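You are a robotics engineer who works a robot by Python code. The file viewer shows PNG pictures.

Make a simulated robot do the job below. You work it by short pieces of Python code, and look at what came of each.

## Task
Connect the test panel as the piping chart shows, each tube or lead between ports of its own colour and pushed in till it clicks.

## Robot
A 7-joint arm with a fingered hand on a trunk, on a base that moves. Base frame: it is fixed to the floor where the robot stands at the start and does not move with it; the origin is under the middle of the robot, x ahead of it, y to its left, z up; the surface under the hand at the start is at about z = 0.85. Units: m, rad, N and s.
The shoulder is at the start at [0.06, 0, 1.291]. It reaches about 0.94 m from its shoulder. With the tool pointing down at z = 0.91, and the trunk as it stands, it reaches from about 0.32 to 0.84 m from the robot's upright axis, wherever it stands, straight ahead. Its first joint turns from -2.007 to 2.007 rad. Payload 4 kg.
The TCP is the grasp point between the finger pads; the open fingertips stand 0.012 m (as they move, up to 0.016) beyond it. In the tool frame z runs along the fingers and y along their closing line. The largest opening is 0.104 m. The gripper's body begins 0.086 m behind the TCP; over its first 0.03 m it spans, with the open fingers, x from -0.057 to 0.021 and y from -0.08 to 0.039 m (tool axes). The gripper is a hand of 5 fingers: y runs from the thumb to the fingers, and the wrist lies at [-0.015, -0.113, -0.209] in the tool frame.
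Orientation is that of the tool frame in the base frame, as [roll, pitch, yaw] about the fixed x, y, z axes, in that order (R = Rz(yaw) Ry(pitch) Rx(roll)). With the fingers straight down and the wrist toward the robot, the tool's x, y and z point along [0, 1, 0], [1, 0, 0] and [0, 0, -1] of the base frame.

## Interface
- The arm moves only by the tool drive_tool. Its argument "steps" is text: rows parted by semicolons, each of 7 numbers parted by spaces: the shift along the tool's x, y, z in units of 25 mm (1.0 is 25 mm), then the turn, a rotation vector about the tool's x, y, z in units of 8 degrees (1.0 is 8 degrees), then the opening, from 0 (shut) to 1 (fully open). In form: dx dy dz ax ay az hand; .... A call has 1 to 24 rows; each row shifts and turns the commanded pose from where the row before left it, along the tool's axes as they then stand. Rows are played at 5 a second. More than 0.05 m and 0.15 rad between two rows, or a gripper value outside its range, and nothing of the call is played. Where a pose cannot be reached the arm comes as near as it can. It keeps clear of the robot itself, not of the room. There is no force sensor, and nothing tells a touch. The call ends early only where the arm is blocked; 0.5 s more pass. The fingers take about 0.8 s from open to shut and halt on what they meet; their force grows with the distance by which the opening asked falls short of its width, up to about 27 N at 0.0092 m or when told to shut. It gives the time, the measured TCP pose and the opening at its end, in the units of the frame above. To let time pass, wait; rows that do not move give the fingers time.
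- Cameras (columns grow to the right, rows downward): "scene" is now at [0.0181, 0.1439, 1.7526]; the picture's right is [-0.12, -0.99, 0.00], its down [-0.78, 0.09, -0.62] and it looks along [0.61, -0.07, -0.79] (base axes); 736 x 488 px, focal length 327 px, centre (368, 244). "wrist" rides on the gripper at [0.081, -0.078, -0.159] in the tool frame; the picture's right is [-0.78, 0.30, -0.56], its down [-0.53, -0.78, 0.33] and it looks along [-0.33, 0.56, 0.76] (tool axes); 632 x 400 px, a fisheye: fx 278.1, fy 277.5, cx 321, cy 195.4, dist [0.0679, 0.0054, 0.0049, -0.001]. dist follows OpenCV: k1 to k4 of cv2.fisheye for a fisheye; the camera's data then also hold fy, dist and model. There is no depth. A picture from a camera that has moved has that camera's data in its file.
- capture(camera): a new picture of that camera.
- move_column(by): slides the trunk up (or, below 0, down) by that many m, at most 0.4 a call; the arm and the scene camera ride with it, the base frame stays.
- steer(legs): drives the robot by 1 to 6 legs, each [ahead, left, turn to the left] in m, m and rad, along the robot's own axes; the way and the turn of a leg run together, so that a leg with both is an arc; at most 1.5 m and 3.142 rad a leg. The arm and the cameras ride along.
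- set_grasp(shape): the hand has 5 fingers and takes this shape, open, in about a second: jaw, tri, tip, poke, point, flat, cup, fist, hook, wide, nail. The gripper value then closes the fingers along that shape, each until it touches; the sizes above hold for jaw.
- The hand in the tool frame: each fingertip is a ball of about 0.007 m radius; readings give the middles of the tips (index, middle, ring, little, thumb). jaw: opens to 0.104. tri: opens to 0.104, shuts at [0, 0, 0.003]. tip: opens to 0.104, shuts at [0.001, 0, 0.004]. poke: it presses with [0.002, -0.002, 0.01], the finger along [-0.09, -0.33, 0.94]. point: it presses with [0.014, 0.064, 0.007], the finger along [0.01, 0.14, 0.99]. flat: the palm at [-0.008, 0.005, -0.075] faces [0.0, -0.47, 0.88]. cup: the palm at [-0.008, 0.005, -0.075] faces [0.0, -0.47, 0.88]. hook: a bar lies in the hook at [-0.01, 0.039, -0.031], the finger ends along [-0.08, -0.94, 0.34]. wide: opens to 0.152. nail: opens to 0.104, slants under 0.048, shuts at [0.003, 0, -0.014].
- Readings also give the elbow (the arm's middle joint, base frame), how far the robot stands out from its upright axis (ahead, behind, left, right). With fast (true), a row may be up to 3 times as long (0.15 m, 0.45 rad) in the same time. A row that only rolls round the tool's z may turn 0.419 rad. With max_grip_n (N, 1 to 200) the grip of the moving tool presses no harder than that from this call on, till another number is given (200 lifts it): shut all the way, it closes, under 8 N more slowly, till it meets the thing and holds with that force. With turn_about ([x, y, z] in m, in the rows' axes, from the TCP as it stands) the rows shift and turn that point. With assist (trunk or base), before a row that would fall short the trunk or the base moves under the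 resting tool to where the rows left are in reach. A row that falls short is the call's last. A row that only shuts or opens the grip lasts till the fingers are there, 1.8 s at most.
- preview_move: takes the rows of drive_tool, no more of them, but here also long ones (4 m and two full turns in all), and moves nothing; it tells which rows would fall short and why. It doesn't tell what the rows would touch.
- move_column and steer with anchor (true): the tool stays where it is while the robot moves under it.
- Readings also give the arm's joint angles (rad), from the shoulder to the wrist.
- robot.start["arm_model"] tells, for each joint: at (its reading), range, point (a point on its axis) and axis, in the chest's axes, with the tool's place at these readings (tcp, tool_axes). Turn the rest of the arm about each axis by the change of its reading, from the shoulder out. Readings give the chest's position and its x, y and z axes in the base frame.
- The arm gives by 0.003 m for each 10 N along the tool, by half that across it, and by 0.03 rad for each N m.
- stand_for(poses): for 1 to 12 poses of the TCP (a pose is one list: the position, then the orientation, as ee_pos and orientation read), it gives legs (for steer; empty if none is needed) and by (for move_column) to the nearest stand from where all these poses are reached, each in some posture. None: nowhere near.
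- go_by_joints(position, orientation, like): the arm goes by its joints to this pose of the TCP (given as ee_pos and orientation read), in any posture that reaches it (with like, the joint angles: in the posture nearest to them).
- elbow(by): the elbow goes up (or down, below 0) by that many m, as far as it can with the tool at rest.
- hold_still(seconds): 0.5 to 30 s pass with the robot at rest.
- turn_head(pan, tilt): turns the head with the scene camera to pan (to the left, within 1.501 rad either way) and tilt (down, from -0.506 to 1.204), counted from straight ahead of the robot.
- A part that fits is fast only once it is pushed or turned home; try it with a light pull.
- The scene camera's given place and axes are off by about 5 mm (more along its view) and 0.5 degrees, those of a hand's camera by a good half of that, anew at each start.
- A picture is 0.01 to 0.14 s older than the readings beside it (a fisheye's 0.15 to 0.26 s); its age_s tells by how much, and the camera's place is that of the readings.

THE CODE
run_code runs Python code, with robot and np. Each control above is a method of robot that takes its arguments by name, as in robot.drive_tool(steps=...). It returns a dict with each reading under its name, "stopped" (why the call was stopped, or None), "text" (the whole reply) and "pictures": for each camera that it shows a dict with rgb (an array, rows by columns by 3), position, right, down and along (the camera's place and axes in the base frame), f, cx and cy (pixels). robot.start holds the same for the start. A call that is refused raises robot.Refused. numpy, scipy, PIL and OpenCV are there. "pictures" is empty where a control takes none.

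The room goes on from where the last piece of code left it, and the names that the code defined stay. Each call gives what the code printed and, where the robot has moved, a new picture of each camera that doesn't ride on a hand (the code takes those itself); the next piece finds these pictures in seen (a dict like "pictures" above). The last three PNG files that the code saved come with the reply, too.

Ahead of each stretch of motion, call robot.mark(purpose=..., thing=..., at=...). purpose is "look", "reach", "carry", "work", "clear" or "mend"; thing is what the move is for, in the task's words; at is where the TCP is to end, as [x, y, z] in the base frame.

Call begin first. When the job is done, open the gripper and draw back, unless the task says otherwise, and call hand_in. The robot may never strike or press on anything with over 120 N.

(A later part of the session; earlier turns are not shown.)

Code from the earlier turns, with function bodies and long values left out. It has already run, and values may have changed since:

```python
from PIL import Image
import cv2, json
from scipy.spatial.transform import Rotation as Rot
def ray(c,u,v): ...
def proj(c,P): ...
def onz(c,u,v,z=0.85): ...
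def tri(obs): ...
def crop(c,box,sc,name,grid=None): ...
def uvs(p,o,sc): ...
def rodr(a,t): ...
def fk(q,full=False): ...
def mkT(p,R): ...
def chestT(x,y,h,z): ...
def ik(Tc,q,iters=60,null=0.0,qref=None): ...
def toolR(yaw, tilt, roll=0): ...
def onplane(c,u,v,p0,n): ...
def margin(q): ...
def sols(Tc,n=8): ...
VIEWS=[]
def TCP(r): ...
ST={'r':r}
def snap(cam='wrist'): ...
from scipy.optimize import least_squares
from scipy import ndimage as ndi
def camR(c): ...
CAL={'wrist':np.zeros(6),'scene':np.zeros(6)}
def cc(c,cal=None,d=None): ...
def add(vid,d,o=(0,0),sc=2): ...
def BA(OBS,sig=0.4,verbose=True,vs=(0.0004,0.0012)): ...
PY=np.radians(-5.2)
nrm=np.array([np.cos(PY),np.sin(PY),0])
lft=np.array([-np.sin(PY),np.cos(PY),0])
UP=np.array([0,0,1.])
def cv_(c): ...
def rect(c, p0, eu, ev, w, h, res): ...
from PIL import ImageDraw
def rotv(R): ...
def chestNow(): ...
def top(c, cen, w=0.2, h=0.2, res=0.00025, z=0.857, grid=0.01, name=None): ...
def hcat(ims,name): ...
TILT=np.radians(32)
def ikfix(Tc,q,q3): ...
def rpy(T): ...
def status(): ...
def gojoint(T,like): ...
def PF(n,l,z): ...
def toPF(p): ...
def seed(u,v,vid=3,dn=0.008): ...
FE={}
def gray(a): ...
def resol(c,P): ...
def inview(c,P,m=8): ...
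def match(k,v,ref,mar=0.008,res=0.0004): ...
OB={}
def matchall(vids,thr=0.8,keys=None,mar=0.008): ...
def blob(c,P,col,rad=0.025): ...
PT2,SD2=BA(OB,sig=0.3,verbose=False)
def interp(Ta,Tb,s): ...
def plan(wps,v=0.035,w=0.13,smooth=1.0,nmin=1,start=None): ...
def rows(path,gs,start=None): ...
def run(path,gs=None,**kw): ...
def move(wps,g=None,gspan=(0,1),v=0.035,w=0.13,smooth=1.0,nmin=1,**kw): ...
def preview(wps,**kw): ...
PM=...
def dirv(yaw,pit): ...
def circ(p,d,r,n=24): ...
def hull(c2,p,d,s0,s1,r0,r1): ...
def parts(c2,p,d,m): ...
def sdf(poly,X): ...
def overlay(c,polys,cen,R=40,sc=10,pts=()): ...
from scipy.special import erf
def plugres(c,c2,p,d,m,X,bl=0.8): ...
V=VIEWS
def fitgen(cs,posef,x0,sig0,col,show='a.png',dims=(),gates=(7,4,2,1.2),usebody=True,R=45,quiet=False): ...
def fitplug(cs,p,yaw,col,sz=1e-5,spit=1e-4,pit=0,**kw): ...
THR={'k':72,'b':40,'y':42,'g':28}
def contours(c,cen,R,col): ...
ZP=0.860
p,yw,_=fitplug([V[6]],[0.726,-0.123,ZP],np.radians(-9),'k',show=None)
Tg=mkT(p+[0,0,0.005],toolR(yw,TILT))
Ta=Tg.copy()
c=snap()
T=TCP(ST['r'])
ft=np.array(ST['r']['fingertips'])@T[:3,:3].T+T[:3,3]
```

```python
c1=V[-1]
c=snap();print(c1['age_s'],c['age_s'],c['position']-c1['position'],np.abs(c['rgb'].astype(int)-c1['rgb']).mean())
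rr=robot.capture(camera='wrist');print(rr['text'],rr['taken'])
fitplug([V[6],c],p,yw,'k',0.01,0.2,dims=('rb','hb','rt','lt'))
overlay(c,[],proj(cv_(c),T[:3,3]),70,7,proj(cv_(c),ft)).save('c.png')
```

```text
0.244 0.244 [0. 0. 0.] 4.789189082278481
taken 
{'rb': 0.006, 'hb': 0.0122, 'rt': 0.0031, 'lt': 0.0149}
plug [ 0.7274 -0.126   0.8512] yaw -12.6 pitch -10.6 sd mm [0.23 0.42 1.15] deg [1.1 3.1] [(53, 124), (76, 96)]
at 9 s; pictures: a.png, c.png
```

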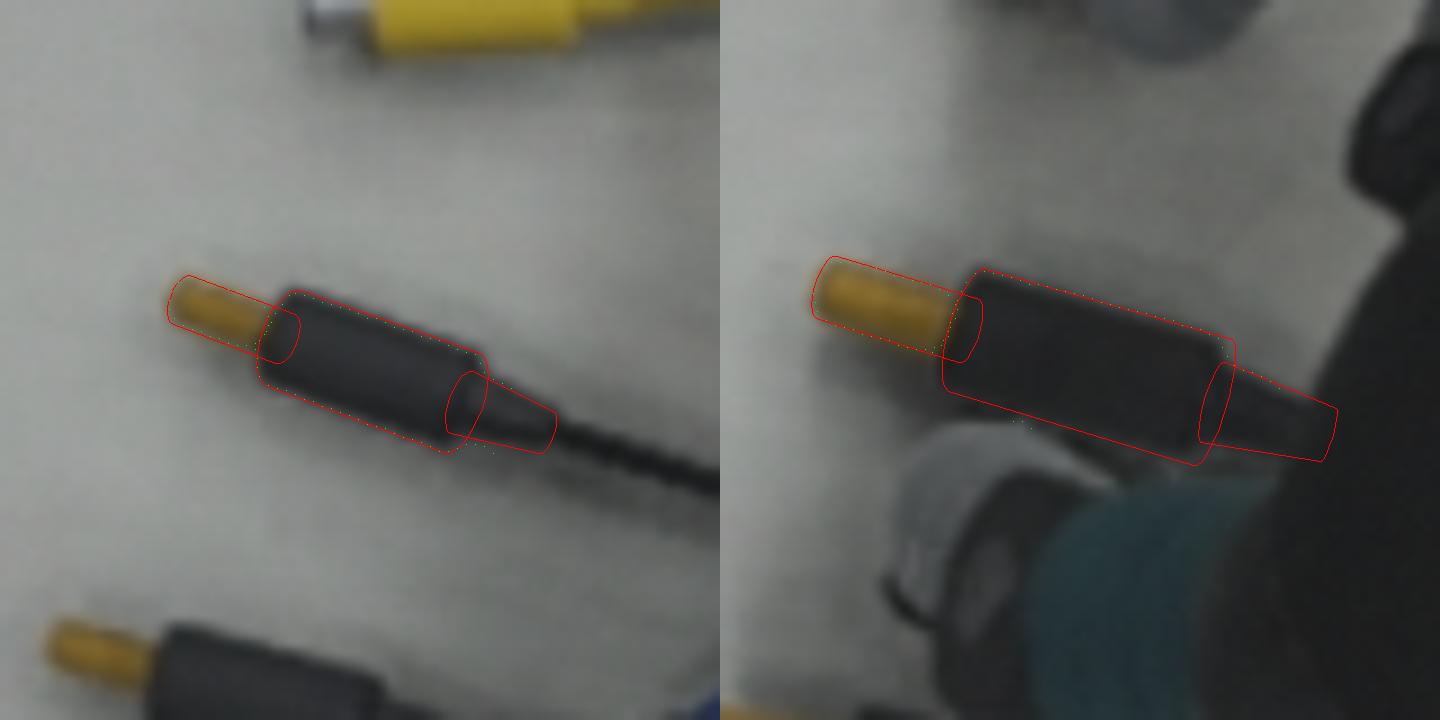

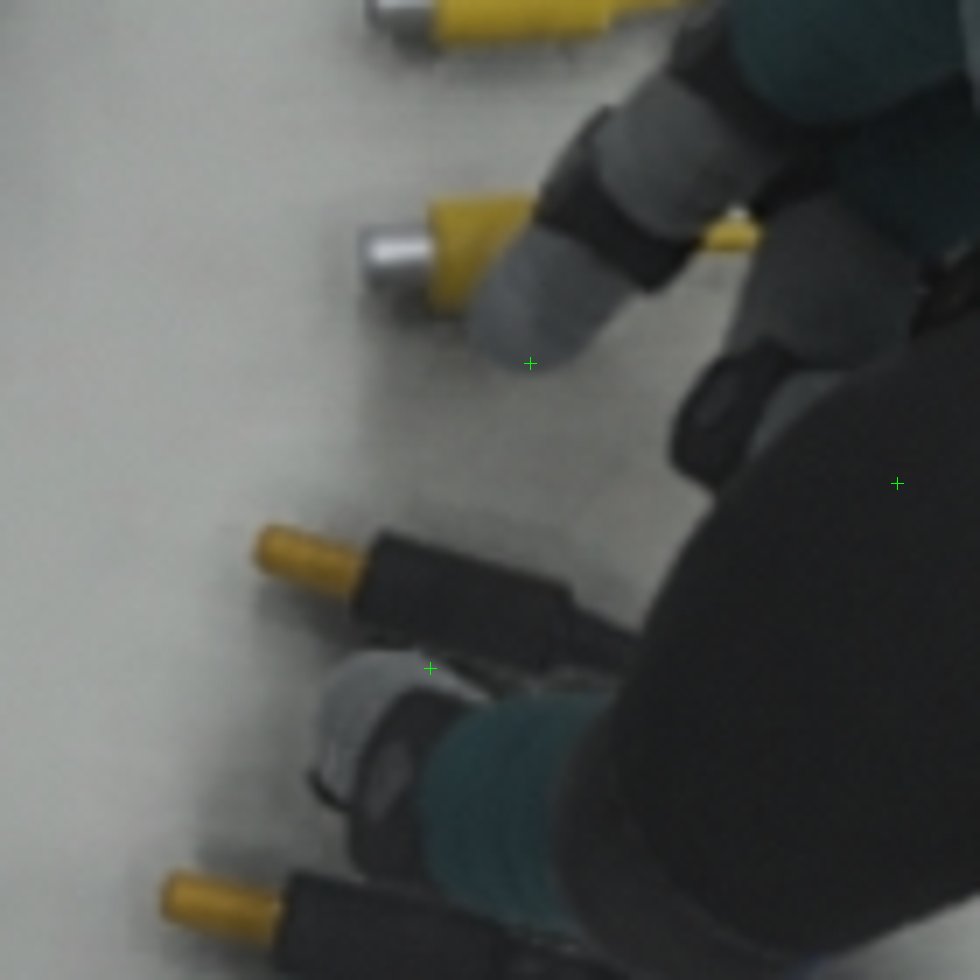

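```python
def hold(s=0.5):
    ST['r']=robot.hold_still(seconds=s);status()
hold();print(ST['r']['fingertips'])
c=snap();print(c['position']-c1['position'],np.abs(c['rgb'].astype(int)-c1['rgb']).mean())
fitplug([V[6],c],p,yw,'k',0.01,0.2,dims=('rb','hb','rt','lt'))
T=TCP(ST['r']);ft=np.array(ST['r']['fingertips'])@T[:3,:3].T+T[:3,3]
overlay(c,[],proj(cv_(c),T[:3,3]),70,7,proj(cv_(c),ft)).save('c.png')
```

```text
t 9.9 tcp [ 0.7254 -0.1228  0.8921] err mm [ 0.3  0.1 -0.9] deg [0.09 0.07 0.04] open 0.029 q [ 0.37  1.05 -0.05  1.56  1.32 -0.5   0.1 ] stopped None
[[0.0001, 0.0209, 0.0048], [-0.0097, -0.0046, -0.0466], [-0.0254, -0.0074, -0.0551], [-0.0356, -0.0082, -0.0625], [-0.0004, -0.0225, 0.0034]]
[-0.0001 -0.0002 -0.0001] 7.819889240506329
{'rb': 0.0058, 'hb': 0.012, 'rt': 0.003, 'lt': 0.0147}
plug [ 0.7258 -0.1229  0.8609] yaw -14.3 pitch -14.5 sd mm [0.24 0.41 1.09] deg [1.1 2.8] [(53, 122), (75, 118)]
at 10 s; pictures: scene, a.png, c.png
```

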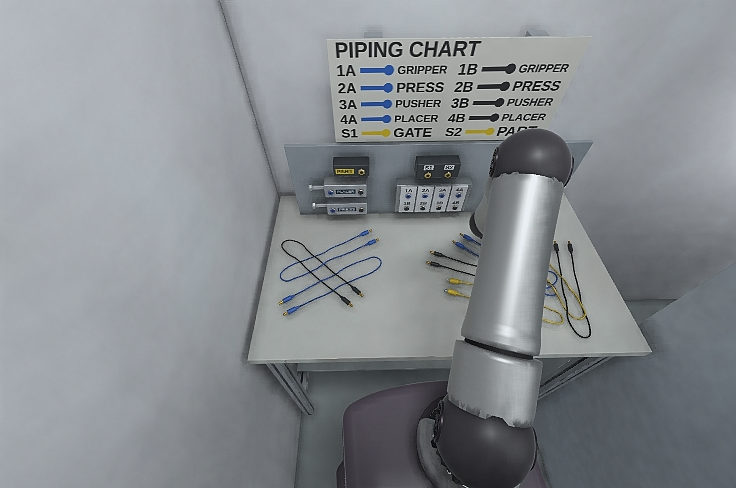

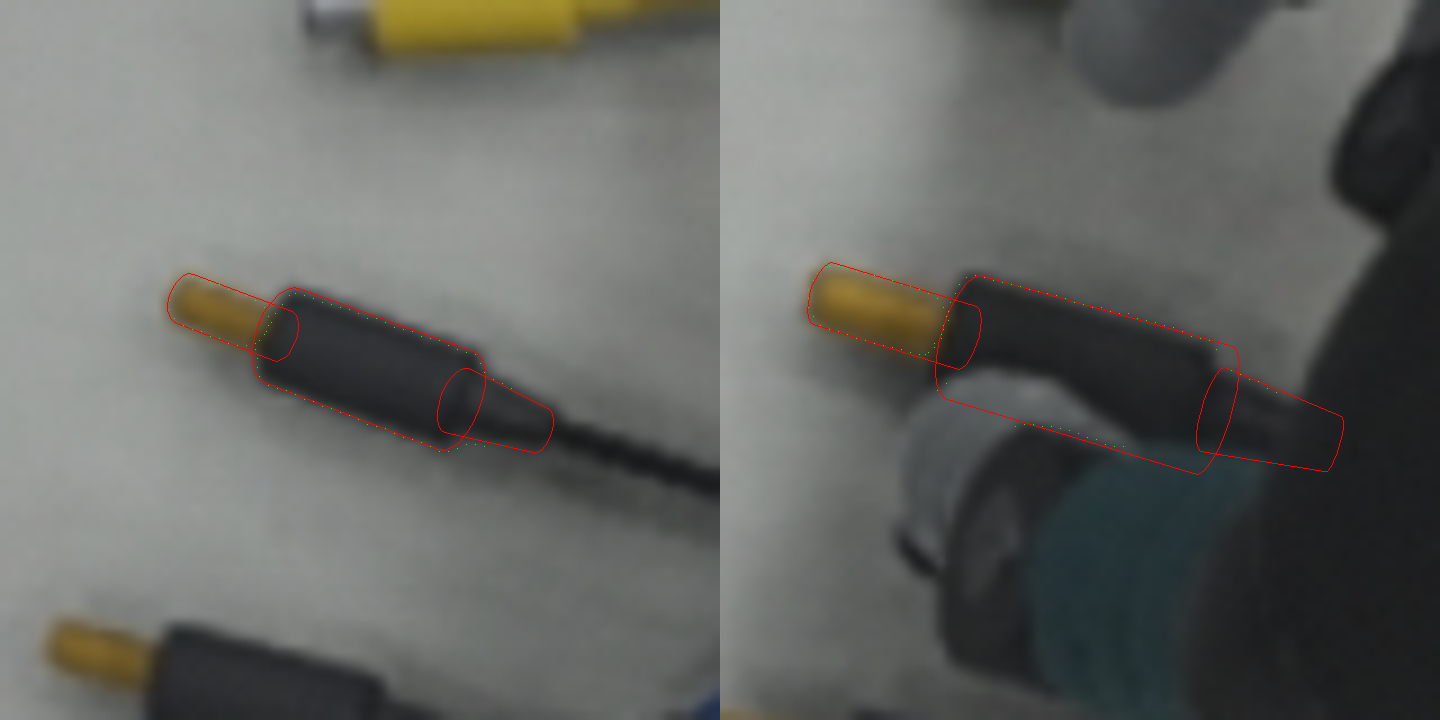

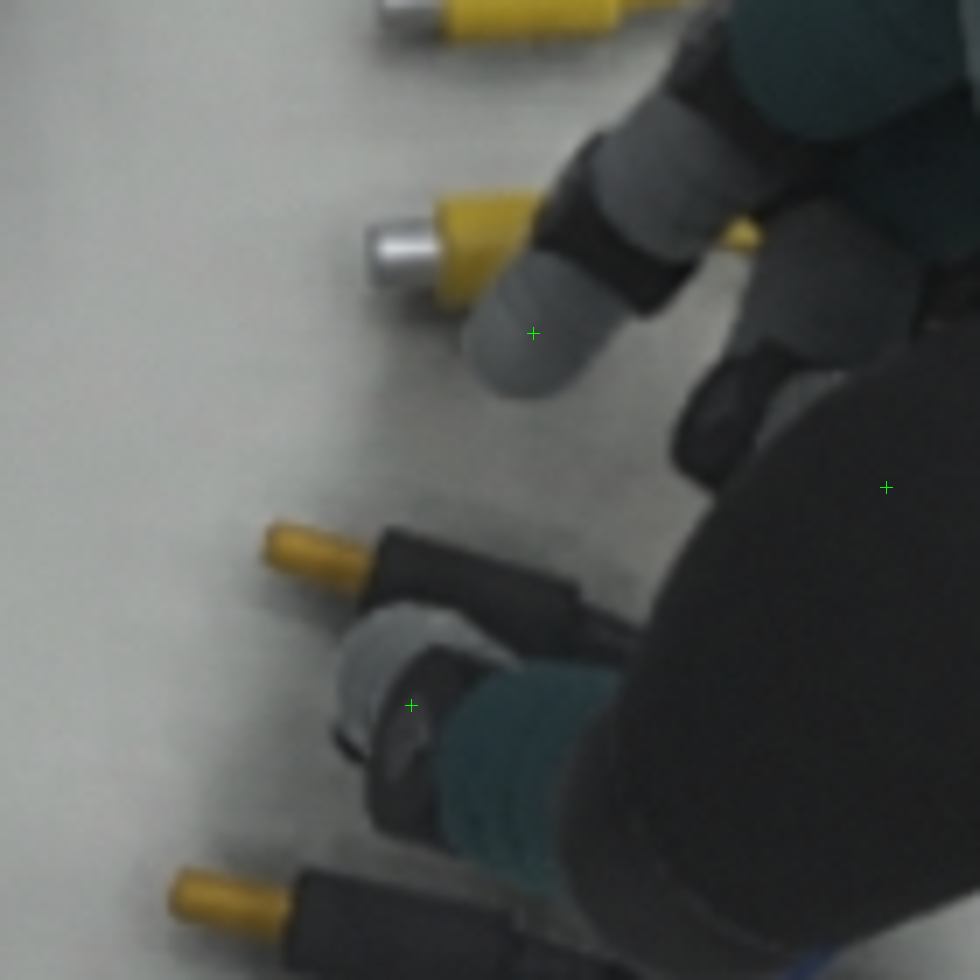

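```python
print([ (c['id'],c['cam']) for c in V])
NP=0.807
PORT={}
for i in range(4):
    PORT['%dA'%(i+1)]=PF(NP,0.232-0.05*i,0.9745);PORT['%dB'%(i+1)]=PF(NP,0.232-0.05*i,0.9225)
PORT.update(S1=PF(NP,0.185,1.053),S2=PF(NP,0.130,1.053),GATE=PF(NP,-0.110,1.069),PART=PF(NP,0.367,1.069),PUSHa=PF(NP,-0.058,0.995),PUSHb=PF(NP,-0.146,0.995),GRIPa=PF(NP,-0.058,0.921),GRIPb=PF(NP,-0.146,0.921),PLACa=PF(NP,0.46,0.995),PLACb=PF(NP,0.372,0.995),PRESa=PF(NP,0.46,0.921),PRESb=PF(NP,0.372,0.921))
def pview(c,k,w=0.04,res=0.00015):
    im=Image.fromarray(rect(c,PORT[k],-lft,-UP,w,w,res));d=ImageDraw.Draw(im);m=im.width/2
    d.line([m-8,m,m+8,m],fill=(255,0,0));d.line([m,m-8,m,m+8],fill=(255,0,0));d.text((2,2),'%s %d'%(k,c['id']),fill=(255,0,0));return im
def grid(ims,n,name):
    w,h=ims[0].size;o=Image.new('RGB',(w*n,h*((len(ims)+n-1)//n)))
    for i,im in enumerate(ims):o.paste(im,(w*(i%n),h*(i//n)))
    o.save(name)
grid([pview(V[6],k) for k in('PUSHa','PUSHb','GRIPa','GRIPb','4A','GATE')]+[pview(V[9],k) for k in('PUSHa','PUSHb','GRIPa','GRIPb')]+[pview(V[6],'4B')],6,'a.png')
hcat([overlay(V[9],[],proj(cv_(V[9]),PORT[k]),30,10) for k in('PUSHa','PUSHb')],'b.png')
```

```text
[(0, 'scene'), (1, 'wrist'), (2, 'scene'), (3, 'wrist'), (4, 'scene'), (5, 'wrist'), (6, 'wrist'), (7, 'wrist'), (8, 'wrist'), (9, 'wrist')]
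at 10 s; pictures: a.png, b.png
```

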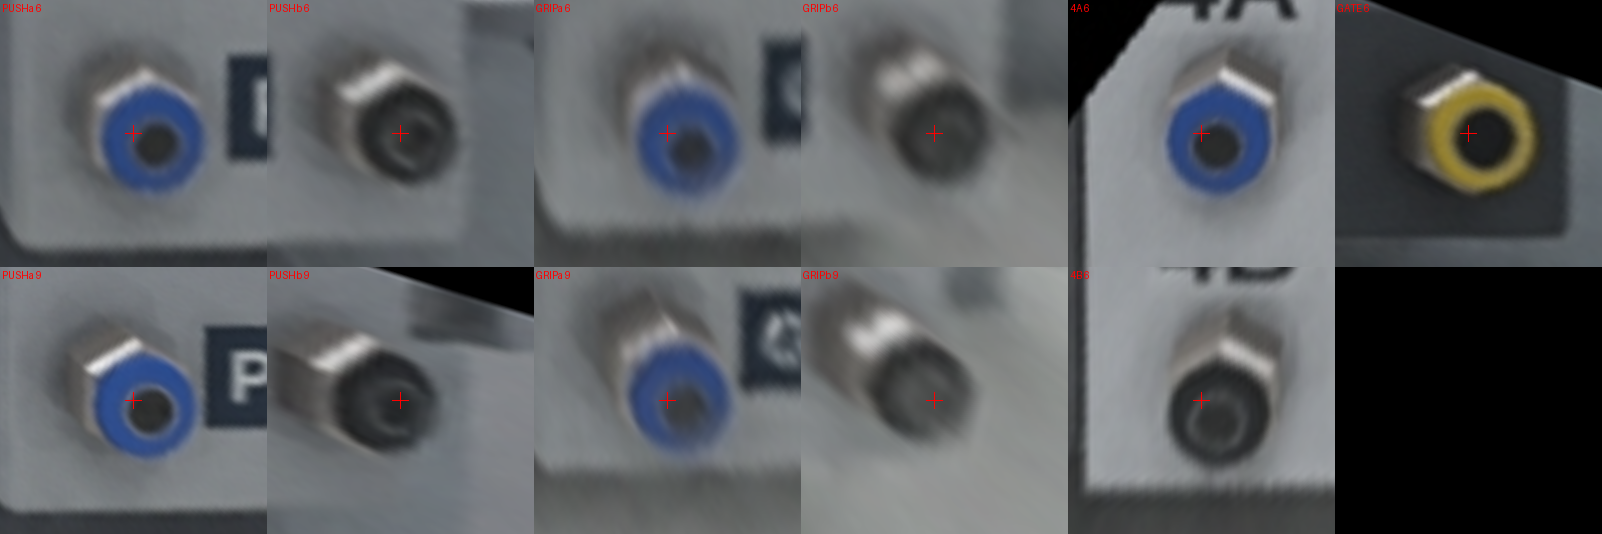

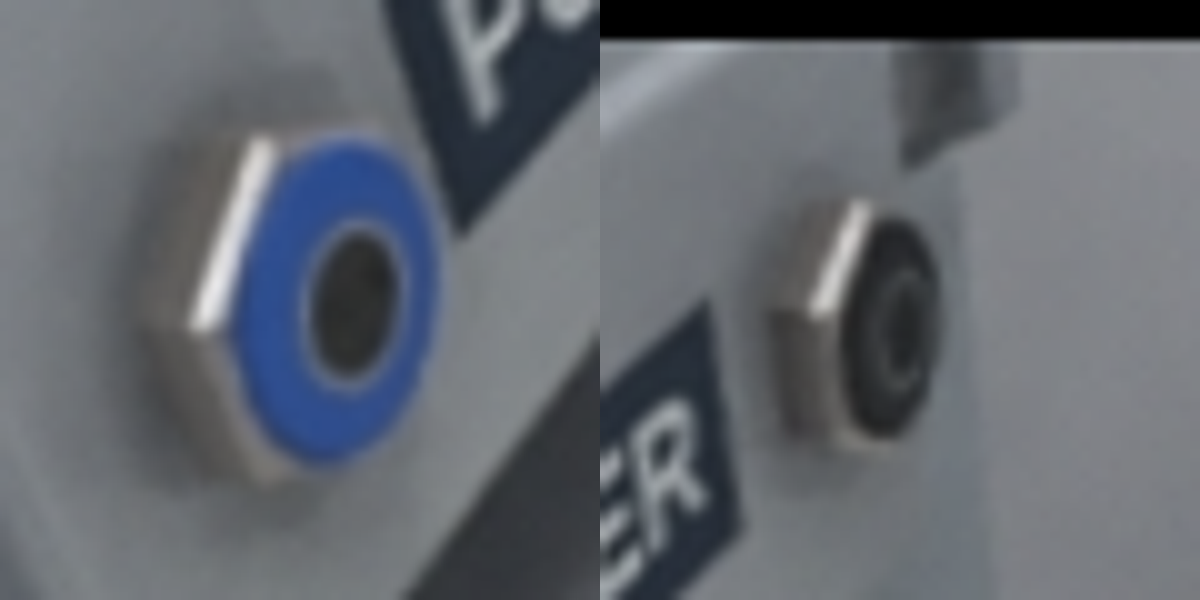

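```python
from scipy.sparse import lil_matrix
def pcol(k): return 'y' if k in('S1','S2','GATE','PART') else ('b' if k[-1] in 'Aa' else 'k')
def ringhull(c2,P,r=0.0077): return hull(c2,P,nrm,-0.0004,0.0004,r,r)
def fitport(c,k,ret=False,gates=(4,2,1)):
    c2=cv_(c);P=PORT[k];u0=proj(c2,P);h=ringhull(c2,P);R=int(np.abs(h-u0).max()+9);col=pcol(k)
    x0,y0=int(u0[0])-R,int(u0[1])-R;U=4
    a=np.array(Image.fromarray(c['rgb']).crop((x0,y0,x0+2*R,y0+2*R))).astype(np.float32)
    a=cv2.GaussianBlur(cv2.resize(a,None,fx=U,fy=U,interpolation=cv2.INTER_CUBIC),(0,0),1.2)
    s={'b':a[...,2]-a[...,0],'y':(a[...,0]+a[...,1])/2-a[...,2],'k':-a.mean(2)}[col]
    X=(np.stack(np.meshgrid(np.arange(2*R*U),np.arange(2*R*U)),-1).reshape(-1,2)+.5)/U-.5+[x0,y0];sd=sdf(h,X).reshape(s.shape)
    hi=np.percentile(s[sd<1],85);lo=np.median(s[(sd>2)&(sd<5)]) if col!='k' else np.percentile(s[(sd>2)&(sd<5)],65)
    if hi-lo<25:return None
    cs,_=cv2.findContours((s>(hi+lo)/2).astype(np.uint8),cv2.RETR_EXTERNAL,cv2.CHAIN_APPROX_NONE);cs=[x[:,0] for x in cs if len(x)>20]
    if not cs:return None
    pt=(np.vstack(cs)+.5)/U-.5+[x0,y0];x=np.zeros(3)
    for g in gates:
        q=pt[np.abs(sdf(h+x[:2],pt)-x[2])<g]
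        if len(q)<15:return None
        x=least_squares(lambda y:np.r_[sdf(h+y[:2],q)-y[2],y[2]*3],x,loss='cauchy',f_scale=g/3).x
    q=pt[np.abs(sdf(h+x[:2],pt)-x[2])<0.6];
    if len(q)<10:return None
    hc=h+x[:2];dense=np.concatenate([np.linspace(a_,b_,3,endpoint=False) for a_,b_ in zip(hc,np.roll(hc,-1,0))])
    frac=np.mean(np.min(np.linalg.norm(dense[:,None]-q[None],axis=2),1)<0.9)
    return (u0+x[:2],frac,hc)
GZ=[['1A','2A','3A','4A'],['1B','2B','3B','4B'],['S1','S2'],['PUSHa','PUSHb','PLACa','PLACb'],['GRIPa','GRIPb','PRESa','PRESb'],['GATE','PART']]
GL=[['1A','1B'],['2A','2B'],['3A','3B'],['4A','4B'],['PUSHa','GRIPa'],['PUSHb','GRIPb'],['PLACa','PRESa'],['PLACb','PRESb']]
GN=[[k for k in PORT if pcol(k)!='y'],[k for k in PORT if pcol(k)=='y'],['lS1','lS2','lGATE','lPART','lPUSH','lGRIP','lPLAC','lPRES']+['l%d%s'%(i,j) for i in(1,2,3,4) for j in 'AB'],[k for k in FE if k[0]=='c']]
EQ=[(('1A','2A'),('2A','3A')),(('2A','3A'),('3A','4A')),(('PUSHa','PUSHb'),('PLACa','PLACb')),(('PLACb','1A'),('4A','PUSHa')),(('2A','S1'),('S2','3A'))]
VS={3:(0.001,0.002),5:(0.001,0.002),6:(0.0008,0.002)}
def BA2(verbose=True):
    global nrm,lft,PY
    keys=[k for k in OB if len(OB[k])>=2 or k in PORT]+[k for k in PORT if k not in OB];ix={k:i for i,k in enumerate(keys)}
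    vids=sorted({v for k in keys for v in OB.get(k,{})});nv=len(vids)
    P0=np.array([PORT[k] if k in PORT else PT2[k] if k in PT2 else tri([(cv_(V[v]),*uv) for v,uv in OB[k].items()])[0] for k in keys])
    byv={v:([ix[k] for k in keys if v in OB.get(k,{})],np.array([OB[k][v] for k in keys if v in OB.get(k,{})]),np.array([0.3 if k not in PORT else 0.3 if pcol(k)!='k' else 0.45 for k in keys if v in OB.get(k,{})])) for v in vids}
    sv=np.array([[VS.get(v,(0.0004,0.0012))[0]]*3+[VS.get(v,(0.0004,0.0012))[1]]*3 for v in vids])
    o=13+6*nv;pi=[ix[k] for k in PORT]
    def un(x): return {'wrist':x[:6],'scene':x[6:12]},x[12],x[13:o].reshape(-1,6),x[o:].reshape(-1,3)
    def fv(x,j):
        cal,py,D,P=un(x);v=vids[j];r=((proj(cc(V[v],cal,D[j]),P[byv[v][0]]).reshape(-1,2)-byv[v][1])/byv[v][2][:,None]).ravel()
        return np.sign(r)*np.sqrt(4*np.log1p(r**2/4))
    def fp(x):
        cal,py,D,P=un(x);N=P@[np.cos(py),np.sin(py),0];L=P@[-np.sin(py),np.cos(py),0];r=[]
        for G,A,s in((GZ,P[:,2],2e-4),(GL,L,2e-4),(GN,N,3e-4)):
            for g in G:
                i=[ix[k] for k in g if k in ix];r.append((A[i]-A[i].mean())/s)
        r.append([(L[ix[a]]-L[ix[b]]-L[ix[c_]]+L[ix[d]])/5e-4 for (a,b),(c_,d) in EQ])
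        return np.r_[np.concatenate(r),x[:3]/0.002,x[3:6]/0.004,x[6:9]/0.005,x[9:12]/0.007,(D/sv).ravel(),((P[pi]-P0[pi])/0.01).ravel()]
    def f(x): return np.concatenate([fv(x,j) for j in range(nv)]+[fp(x)])
    def jac(x):
        base=[fv(x,j) for j in range(nv)];bp=fp(x);off=np.r_[0,np.cumsum([len(b) for b in base])];J=np.zeros((off[-1]+len(bp),len(x)));h=1e-7
        for i in range(len(x)):
            y=x.copy();y[i]+=h;J[off[-1]:,i]=(fp(y)-bp)/h
        for j,v in enumerate(vids):
            for i in range(6):
                y=x.copy();y[13+6*j+i]+=h;col=(fv(y,j)-base[j])/h;J[off[j]:off[j+1],13+6*j+i]=col;J[off[j]:off[j+1],i+(0 if V[v]['cam']=='wrist' else 6)]=col
            for a in range(3):
                y=x.copy();y[o+a::3]+=h;col=(fv(y,j)-base[j])/h;J[off[j]+np.arange(len(col)),o+3*np.repeat(byv[v][0],2)+a]=col
        return J
    x0=np.r_[CAL['wrist'],CAL['scene'],PY,np.concatenate([V[v].get('d',np.zeros(6)) for v in vids]),P0.ravel()]
    so=least_squares(f,x0,jac=jac,x_scale=0.001,max_nfev=25)
    cal,PY,D,P=un(so.x);CAL.update({k:v.copy() for k,v in cal.items()});nrm=np.array([np.cos(PY),np.sin(PY),0]);lft=np.array([-np.sin(PY),np.cos(PY),0])
    sd=np.sqrt(np.diag(np.linalg.inv(so.jac.T@so.jac)))
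    for j,v in enumerate(vids):V[v]['d']=D[j].copy()
    for k in keys:
        PT2[k]=P[ix[k]].copy()
        if k in PORT:PORT[k]=P[ix[k]].copy()
        if k in FE:FE[k]['P']=P[ix[k]].copy()
    if verbose:
        print('wrist',CAL['wrist'],sd[:6],'yaw',np.degrees(PY))
        for j,v in list(enumerate(vids))[-verbose*6:]:print(' view',v,len(byv[v][0]),'rms %.2f'%np.sqrt(np.mean((proj(cv_(V[v]),P[byv[v][0]]).reshape(-1,2)-byv[v][1])**2)),np.round(D[j]*1000,1))
        print({k:np.round(toPF(PORT[k]),4).tolist() for k in('1A','1B','4B','S1','GRIPa','GRIPb','PUSHb','PRESa','GATE','PART')})
USED=set()
def addview(c,show=None,skip=(),labels=True,minres=0.35):
    ims=[]
    for k in PORT:
        OB.setdefault(k,{}).pop(c['id'],None)
        if k in USED or k in skip or not inview(c,PORT[k],12) or resol(c,PORT[k])[1]<minres*0.7 or resol(c,PORT[k])[0]<0.5:continue
        r=fitport(c,k)
        if r and r[1]>0.7:
            OB[k][c['id']]=r[0];im=overlay(c,[r[2]],r[0],20,5,[proj(cv_(c),PORT[k])]);ImageDraw.Draw(im).text((2,2),'%s v%d %.2f'%(k,c['id'],r[1]),fill=(255,255,0));ims.append(im)
    if labels: matchall([c['id']],0.85,mar=0.005)
    if show and ims:grid(ims,8,show)
    return ims
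for it in range(2):
    ims=[]
    for v in(3,5,6,9): ims+=addview(V[v])
    BA2(it)
grid(ims,8,'a.png')
```

```text
wrist [ 0.0013  0.0012 -0.0001 -0.0027  0.0047  0.0008] [0.001  0.0009 0.0014 0.0017 0.0019 0.0023] yaw -4.96256936515587
 view 2 15 rms 0.16 [ 0.   0.   0.   0.   0.1 -0. ]
 view 3 32 rms 0.09 [ 1.3  1.2 -0.4  0.2  1.   1.9]
 view 4 18 rms 0.13 [-0.   0.  -0.  -0.2 -0.5 -0.3]
 view 5 32 rms 0.09 [-0.5 -1.   0.7  0.9 -0.3 -2. ]
 view 6 14 rms 0.11 [-0.5  0.   0.2 -0.5  0.1 -0.7]
 view 9 5 rms 0.09 [ 0.1  0.  -0.2  0.   0.1  0.1]
{'1A': [0.809, 0.227, 0.9729], '1B': [0.809, 0.227, 0.9194], '4B': [0.809, 0.0767, 0.9194], 'S1': [0.8088, 0.1796, 1.0529], 'GRIPa': [0.809, -0.065, 0.9179], 'GRIPb': [0.8091, -0.1526, 0.9179], 'PUSHb': [0.8091, -0.1526, 0.9926], 'PRESa': [0.809, 0.4564, 0.9179], 'GATE': [0.8088, -0.1166, 1.0679], 'PART': [0.8087, 0.363, 1.0678]}
at 10 s; pictures: a.png
```

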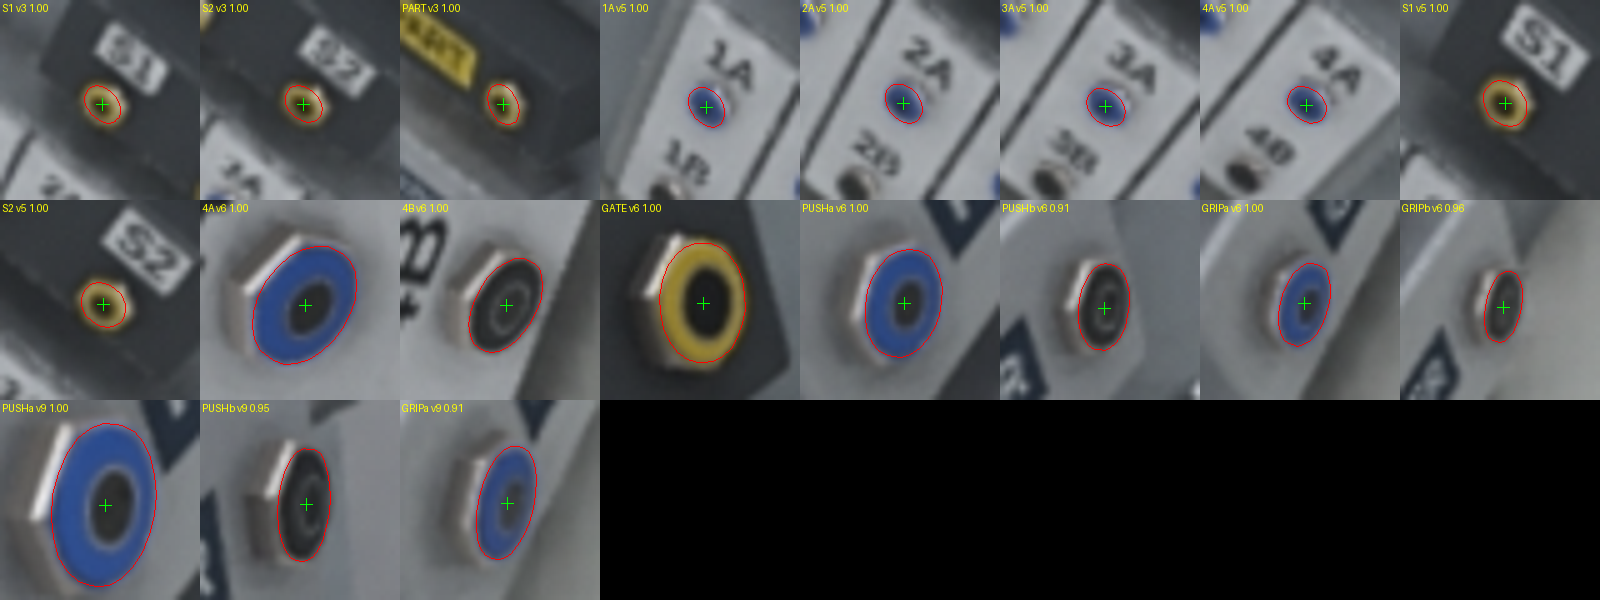

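```python
print({k:PT2[k] for k in PT2 if k[0]=='p'})
fitplug([V[9],V[6],V[5],V[3],V[1]],p,yw,'k',0.01,0.2,dims=('rb','hb','rt','lt'))
fitplug([V[9],V[6],V[5],V[3],V[1]],[0.7278,-0.083,0.859],np.radians(-3),'k',0.01,0.2,dims=('rb','hb','rt','lt'),show='b.png')
fitplug([V[9],V[6],V[5],V[3],V[1]],[0.74,-0.028,0.86],np.radians(47),'b',0.01,0.2,dims=('rb','hb','rt','lt'),show='c.png')
```

```text
{'py2a': array([ 0.7247, -0.1719,  0.8607]), 'pb2a': array([ 0.7406, -0.0279,  0.8596]), 'pk2a': array([ 0.729 , -0.083 ,  0.8576]), 'py2b': array([ 0.7311, -0.2135,  0.8596]), 'py1a': array([0.5889, 0.0547, 0.862 ]), 'py1b': array([0.5547, 0.0695, 0.8603]), 'pb1a': array([0.4901, 0.0304, 0.8601]), 'pb1b': array([0.4544, 0.0166, 0.861 ]), 'pLb1b': array([0.7525, 0.2747, 0.8596]), 'pk3b': array([ 0.6684, -0.3272,  0.8586])}
{'rb': 0.0058, 'hb': 0.0117, 'rt': 0.003, 'lt': 0.014}
plug [ 0.7265 -0.1225  0.8609] yaw -12.7 pitch -10.0 sd mm [0.21 0.25 0.64] deg [0.9 2.3] [(74, 122), (53, 123), (0, 46), (0, 43), (0, 36)]
{'rb': 0.0082, 'hb': 0.0122, 'rt': 0.003, 'lt': 0.0151}
plug [ 0.728  -0.0809  0.8572] yaw -12.4 pitch -9.4 sd mm [0.15 0.16 0.83] deg [0.5 2.7] [(84, 126), (57, 78), (0, 28), (0, 28), (0, 22)]
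{'rb': 0.0059, 'hb': 0.0117, 'rt': 0.0029, 'lt': 0.0129}
plug [ 0.7422 -0.0269  0.8575] yaw 47.7 pitch -1.9 sd mm [0.1  0.09 0.36] deg [0.3 1.7] [(50, 171), (55, 131), (18, 63), (16, 54), (0, 49)]
at 10 s; pictures: a.png, b.png, c.png
```

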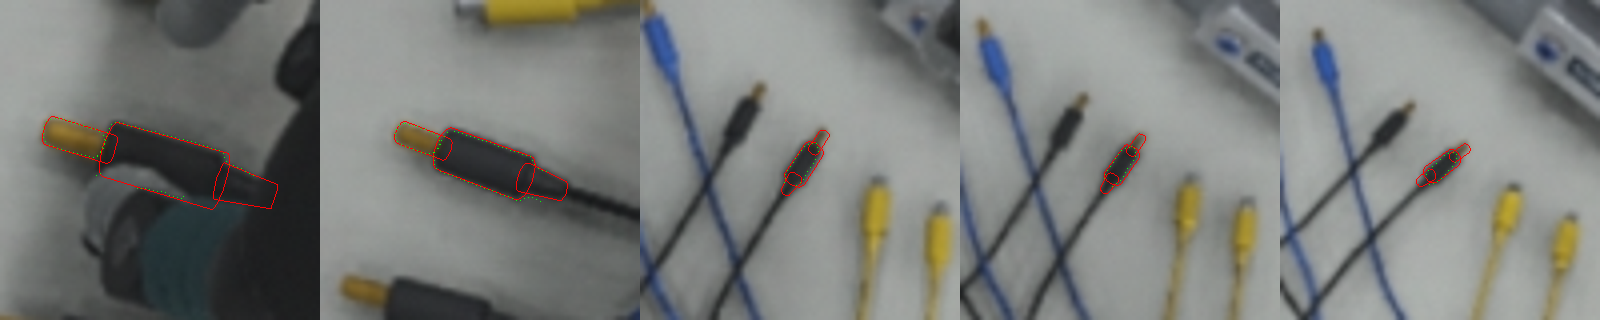

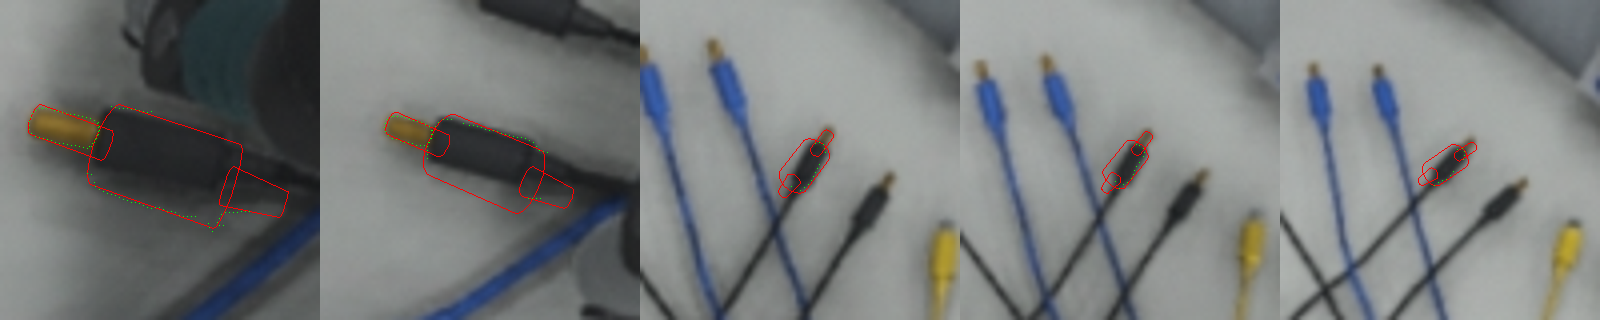

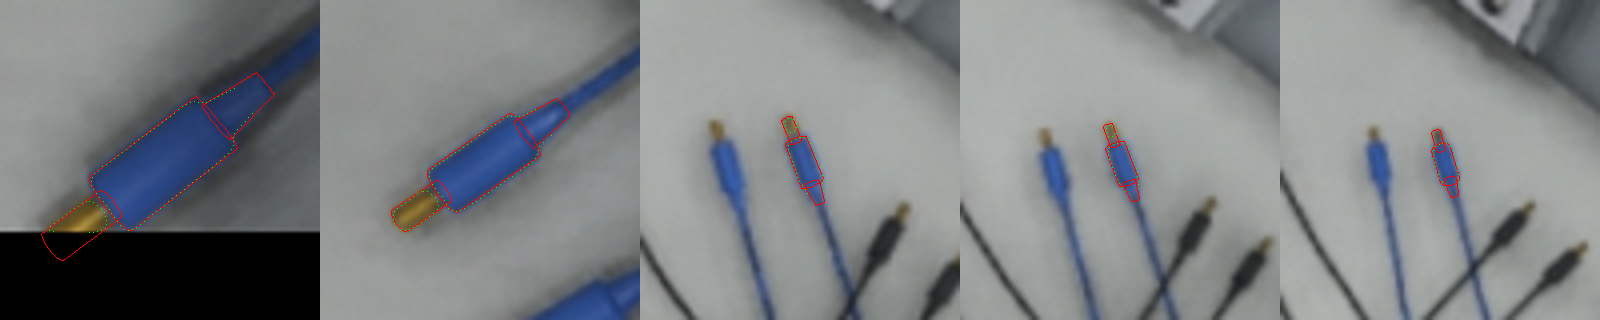

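```python
_cont0=contours
def contours(c,cen,R,col):
    pt,pb=_cont0(c,cen,R,col)
    if col!='k':return pt,pb
    x0,y0=int(cen[0])-R,int(cen[1])-R;U=4
    a=np.array(Image.fromarray(c['rgb']).crop((x0,y0,x0+2*R,y0+2*R))).astype(np.float32).max(2)
    a=cv2.GaussianBlur(cv2.resize(a,None,fx=U,fy=U,interpolation=cv2.INTER_CUBIC),(0,0),2.0)
    gx=cv2.Sobel(a,cv2.CV_32F,1,0)*10;gy=cv2.Sobel(a,cv2.CV_32F,0,1)*10
    e=cv2.Canny(gx.astype(np.int16),gy.astype(np.int16),80,160,L2gradient=True);yy,xx=np.nonzero(e)
    g=np.c_[gx[yy,xx],gy[yy,xx]];g/=np.linalg.norm(g,axis=1)[:,None]
    inn=ndi.map_coordinates(a,[yy-6*g[:,1],xx-6*g[:,0]],order=1,mode='nearest');k=inn<72
    return pt,((np.c_[xx,yy][k]+.5)/U-.5+[x0,y0])[::2]
PM['t'].update(hb=0.012,lt=0.013)
ZP=0.858
fitplug([V[9],V[6],V[5],V[3],V[1]],p,yw,'k',0.01,0.2,dims=('rb','hb','rt','lt'),show='b.png')
p,yw,_=fitplug([V[9],V[6]],[p[0],p[1],ZP],yw,'k',show=None)
_run0=run
def run(path,gs=None,settle=2,**kw):
    if gs is None: gs=[ST['g']]*len(path)
    return _run0(list(path)+[path[-1]]*settle,list(gs)+[gs[-1]]*settle,**kw)
def graspT(p,yw,z=0.8635,tilt=None):
    return mkT(np.r_[p[:2],z]-0.002*dirv(yw,0)-0.0008*dirv(yw+np.pi/2,0),toolR(yw,TILT if tilt is None else tilt))
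Tg=graspT(p,yw)
move([Tg],v=0.012,settle=1)
print(ST['r']['fingertips'])
c=snap()
def look(c,R=60,sc=7,polys=()):
    T=TCP(c['r']);ft=np.array(c['r']['fingertips'])[[0,4]]@T[:3,:3].T+T[:3,3]
    return overlay(c,polys,proj(cv_(c),T[:3,3]+T[:3,:3]@[0.01,0,0.008]),R,sc,proj(cv_(c),ft))
look(c,polys=parts(cv_(c),p,dirv(yw,0),PM['t'])).save('a.png')
```

```text
{'rb': 0.006, 'hb': 0.0116, 'rt': 0.003, 'lt': 0.0131}
plug [ 0.727  -0.123   0.8594] yaw -10.6 pitch -4.3 sd mm [0.14 0.16 0.43] deg [0.7 2. ] [(74, 177), (53, 154), (0, 77), (0, 66), (0, 65)]
plug [ 0.727  -0.1236  0.858 ] yaw -9.0 pitch -0.0 sd mm [0.08 0.05 0.01] deg [0.2 0. ] [(75, 173), (53, 159)]
t 11.0 tcp [ 0.7245 -0.1251  0.8631] err mm [-0.4 -1.1 -0.4] deg [0.13 0.3  0.06] open 0.0284 q [ 0.38  1.12 -0.05  1.53  1.23 -0.5   0.18] stopped None
[[0.0001, 0.0209, 0.0048], [-0.0097, -0.0046, -0.0466], [-0.0254, -0.0074, -0.0551], [-0.0356, -0.0082, -0.0625], [-0.0001, -0.0216, 0.0026]]
at 11 s; pictures: scene, b.png, a.png
```

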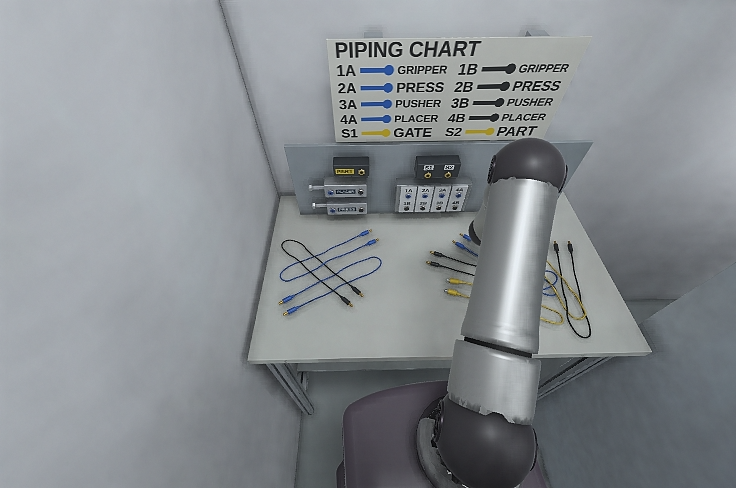

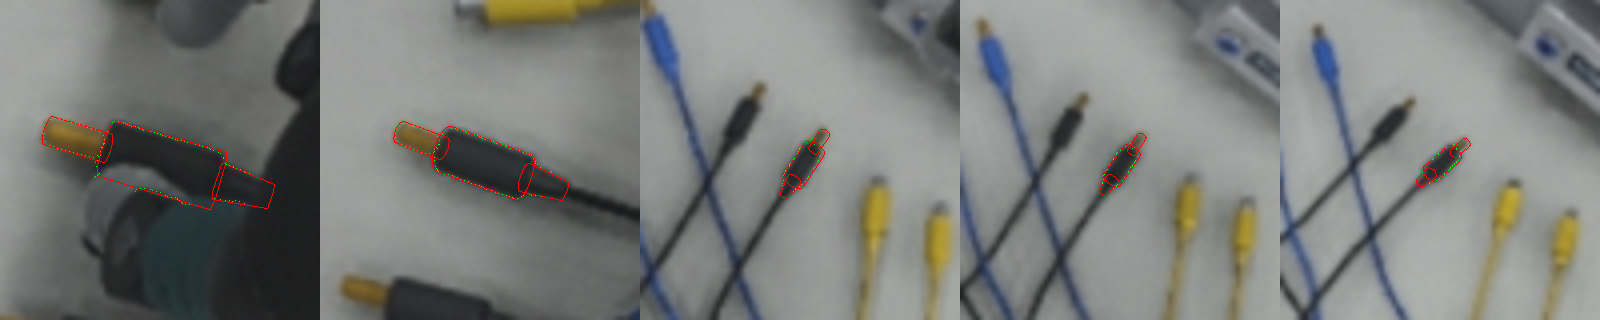

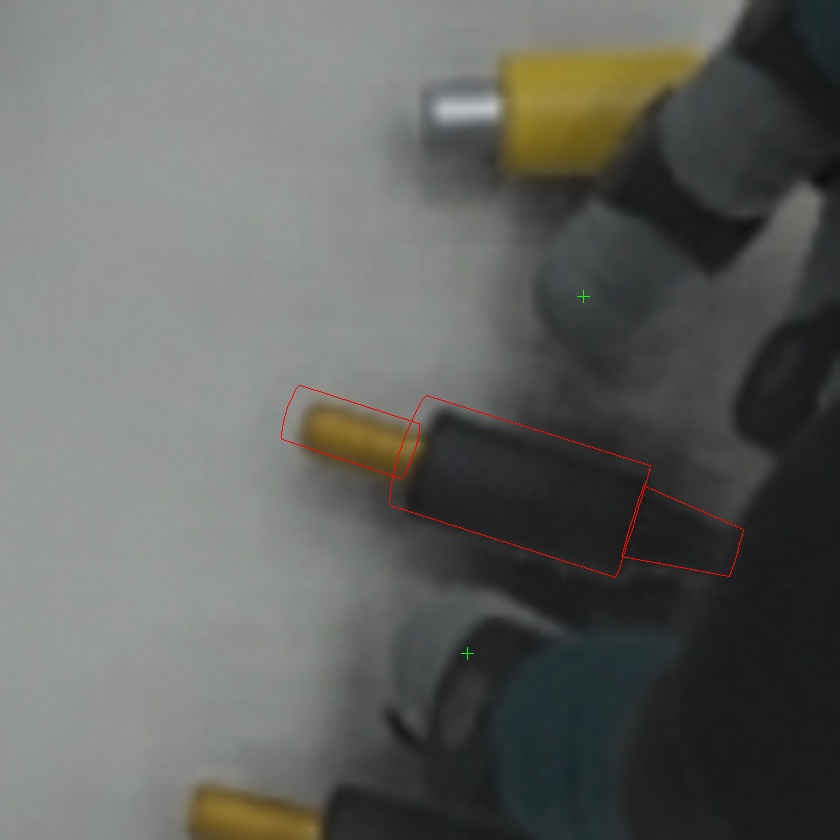

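```python
addview(c,show='b.png');BA2()
p2,yw2,_=fitplug([c],p,yw,'k')
crop(c,(0,0,632,400),2,'c.png')
```

```text
wrist [ 0.0008  0.001  -0.0002 -0.0034  0.0045  0.0005] [0.001  0.0009 0.0014 0.0017 0.0019 0.0023] yaw -4.941548625667808
 view 3 32 rms 0.09 [ 1.2  1.1 -0.3  0.3  0.9  2. ]
 view 4 18 rms 0.13 [-0.   0.   0.  -0.3 -0.5 -0.3]
 view 5 32 rms 0.09 [-0.6 -1.   0.8  0.9 -0.5 -1.9]
 view 6 14 rms 0.11 [-0.1  0.6  0.6 -1.1  1.1 -1.5]
 view 9 5 rms 0.13 [ 0.5  0.7  0.2 -1.1  0.9 -0.3]
 view 10 2 rms 0.22 [-0.5 -0.8 -0.4  1.4 -1.   0.5]
{'1A': [0.8092, 0.2273, 0.9719], '1B': [0.8091, 0.2273, 0.9181], '4B': [0.8091, 0.077, 0.9181], 'S1': [0.8089, 0.1799, 1.052], 'GRIPa': [0.8091, -0.0652, 0.9163], 'GRIPb': [0.8092, -0.153, 0.9163], 'PUSHb': [0.8092, -0.153, 0.9916], 'PRESa': [0.8091, 0.4573, 0.9163], 'GATE': [0.8089, -0.1169, 1.067], 'PART': [0.8089, 0.3634, 1.067]}
plug [ 0.7269 -0.1232  0.858 ] yaw -10.0 pitch -0.0 sd mm [0.08 0.06 0.01] deg [0.3 0. ] [(83, 230)]
at 11 s; pictures: b.png, a.png, c.png
```

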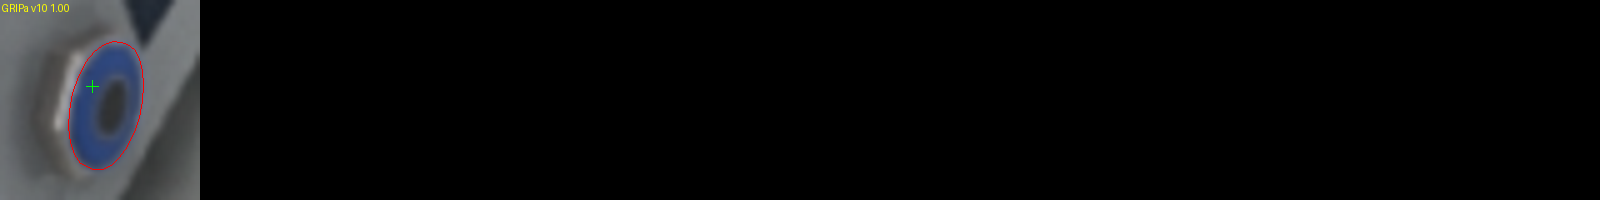

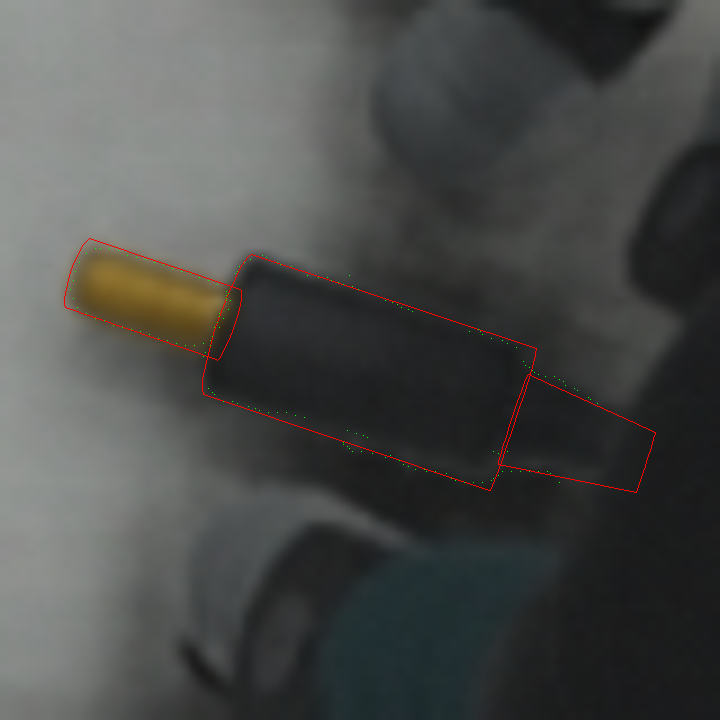

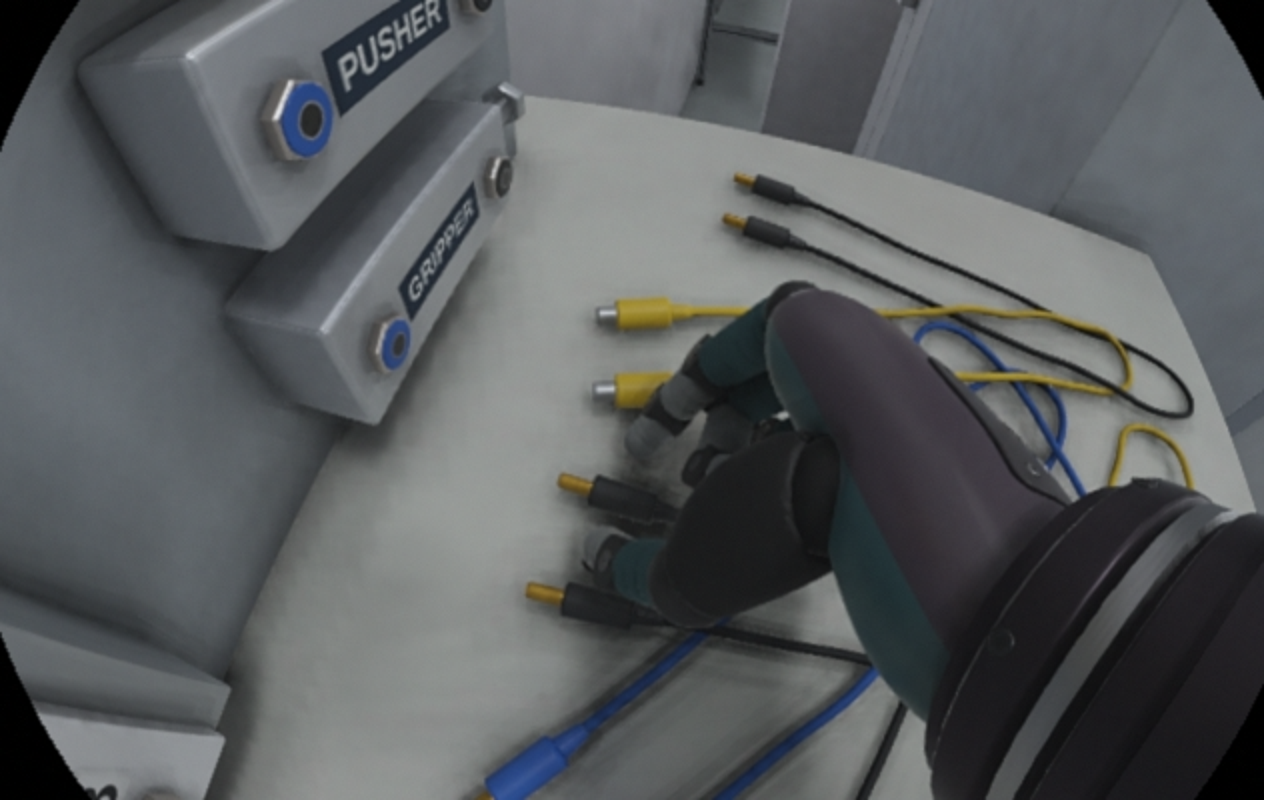

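```python
for v in(1,3,5,6,7,9,10):
    c=V[v];T=TCP(c['r']);print(v,T[:3,:3].T@(c['position']-T[:3,3]),rotv(T[:3,:3].T@camR(c)))
run([ST['cmd']],[0.0],settle=1)
print(ST['r']['fingertips'])
c=snap();look(c).save('b.png')
```

```text
1 [ 0.0814 -0.0769 -0.1592] [-0.6752  0.6727  2.5058]
3 [ 0.0816 -0.077  -0.1582] [-0.6756  0.6689  2.5062]
5 [ 0.0821 -0.0777 -0.1582] [-0.6763  0.6706  2.5076]
6 [ 0.0831 -0.0783 -0.1585] [-0.6742  0.6716  2.505 ]
7 [ 0.0823 -0.0784 -0.1583] [-0.675   0.6702  2.5084]
9 [ 0.0823 -0.0784 -0.1583] [-0.6749  0.6703  2.5085]
10 [ 0.0816 -0.0787 -0.1604] [-0.6753  0.6704  2.507 ]
t 12.6 tcp [ 0.7251 -0.1259  0.8659] err mm [ 0.2 -1.9  2.4] deg [0.03 0.02 0.08] open 0.0058 q [ 0.38  1.12 -0.05  1.53  1.23 -0.5   0.18] stopped None
[[0.002, 0.0059, 0.0016], [-0.0089, -0.0029, -0.0525], [-0.0249, -0.0078, -0.06], [-0.0366, -0.0069, -0.0661], [0.0019, -0.0051, 0.0013]]
at 13 s; pictures: scene, b.png
```

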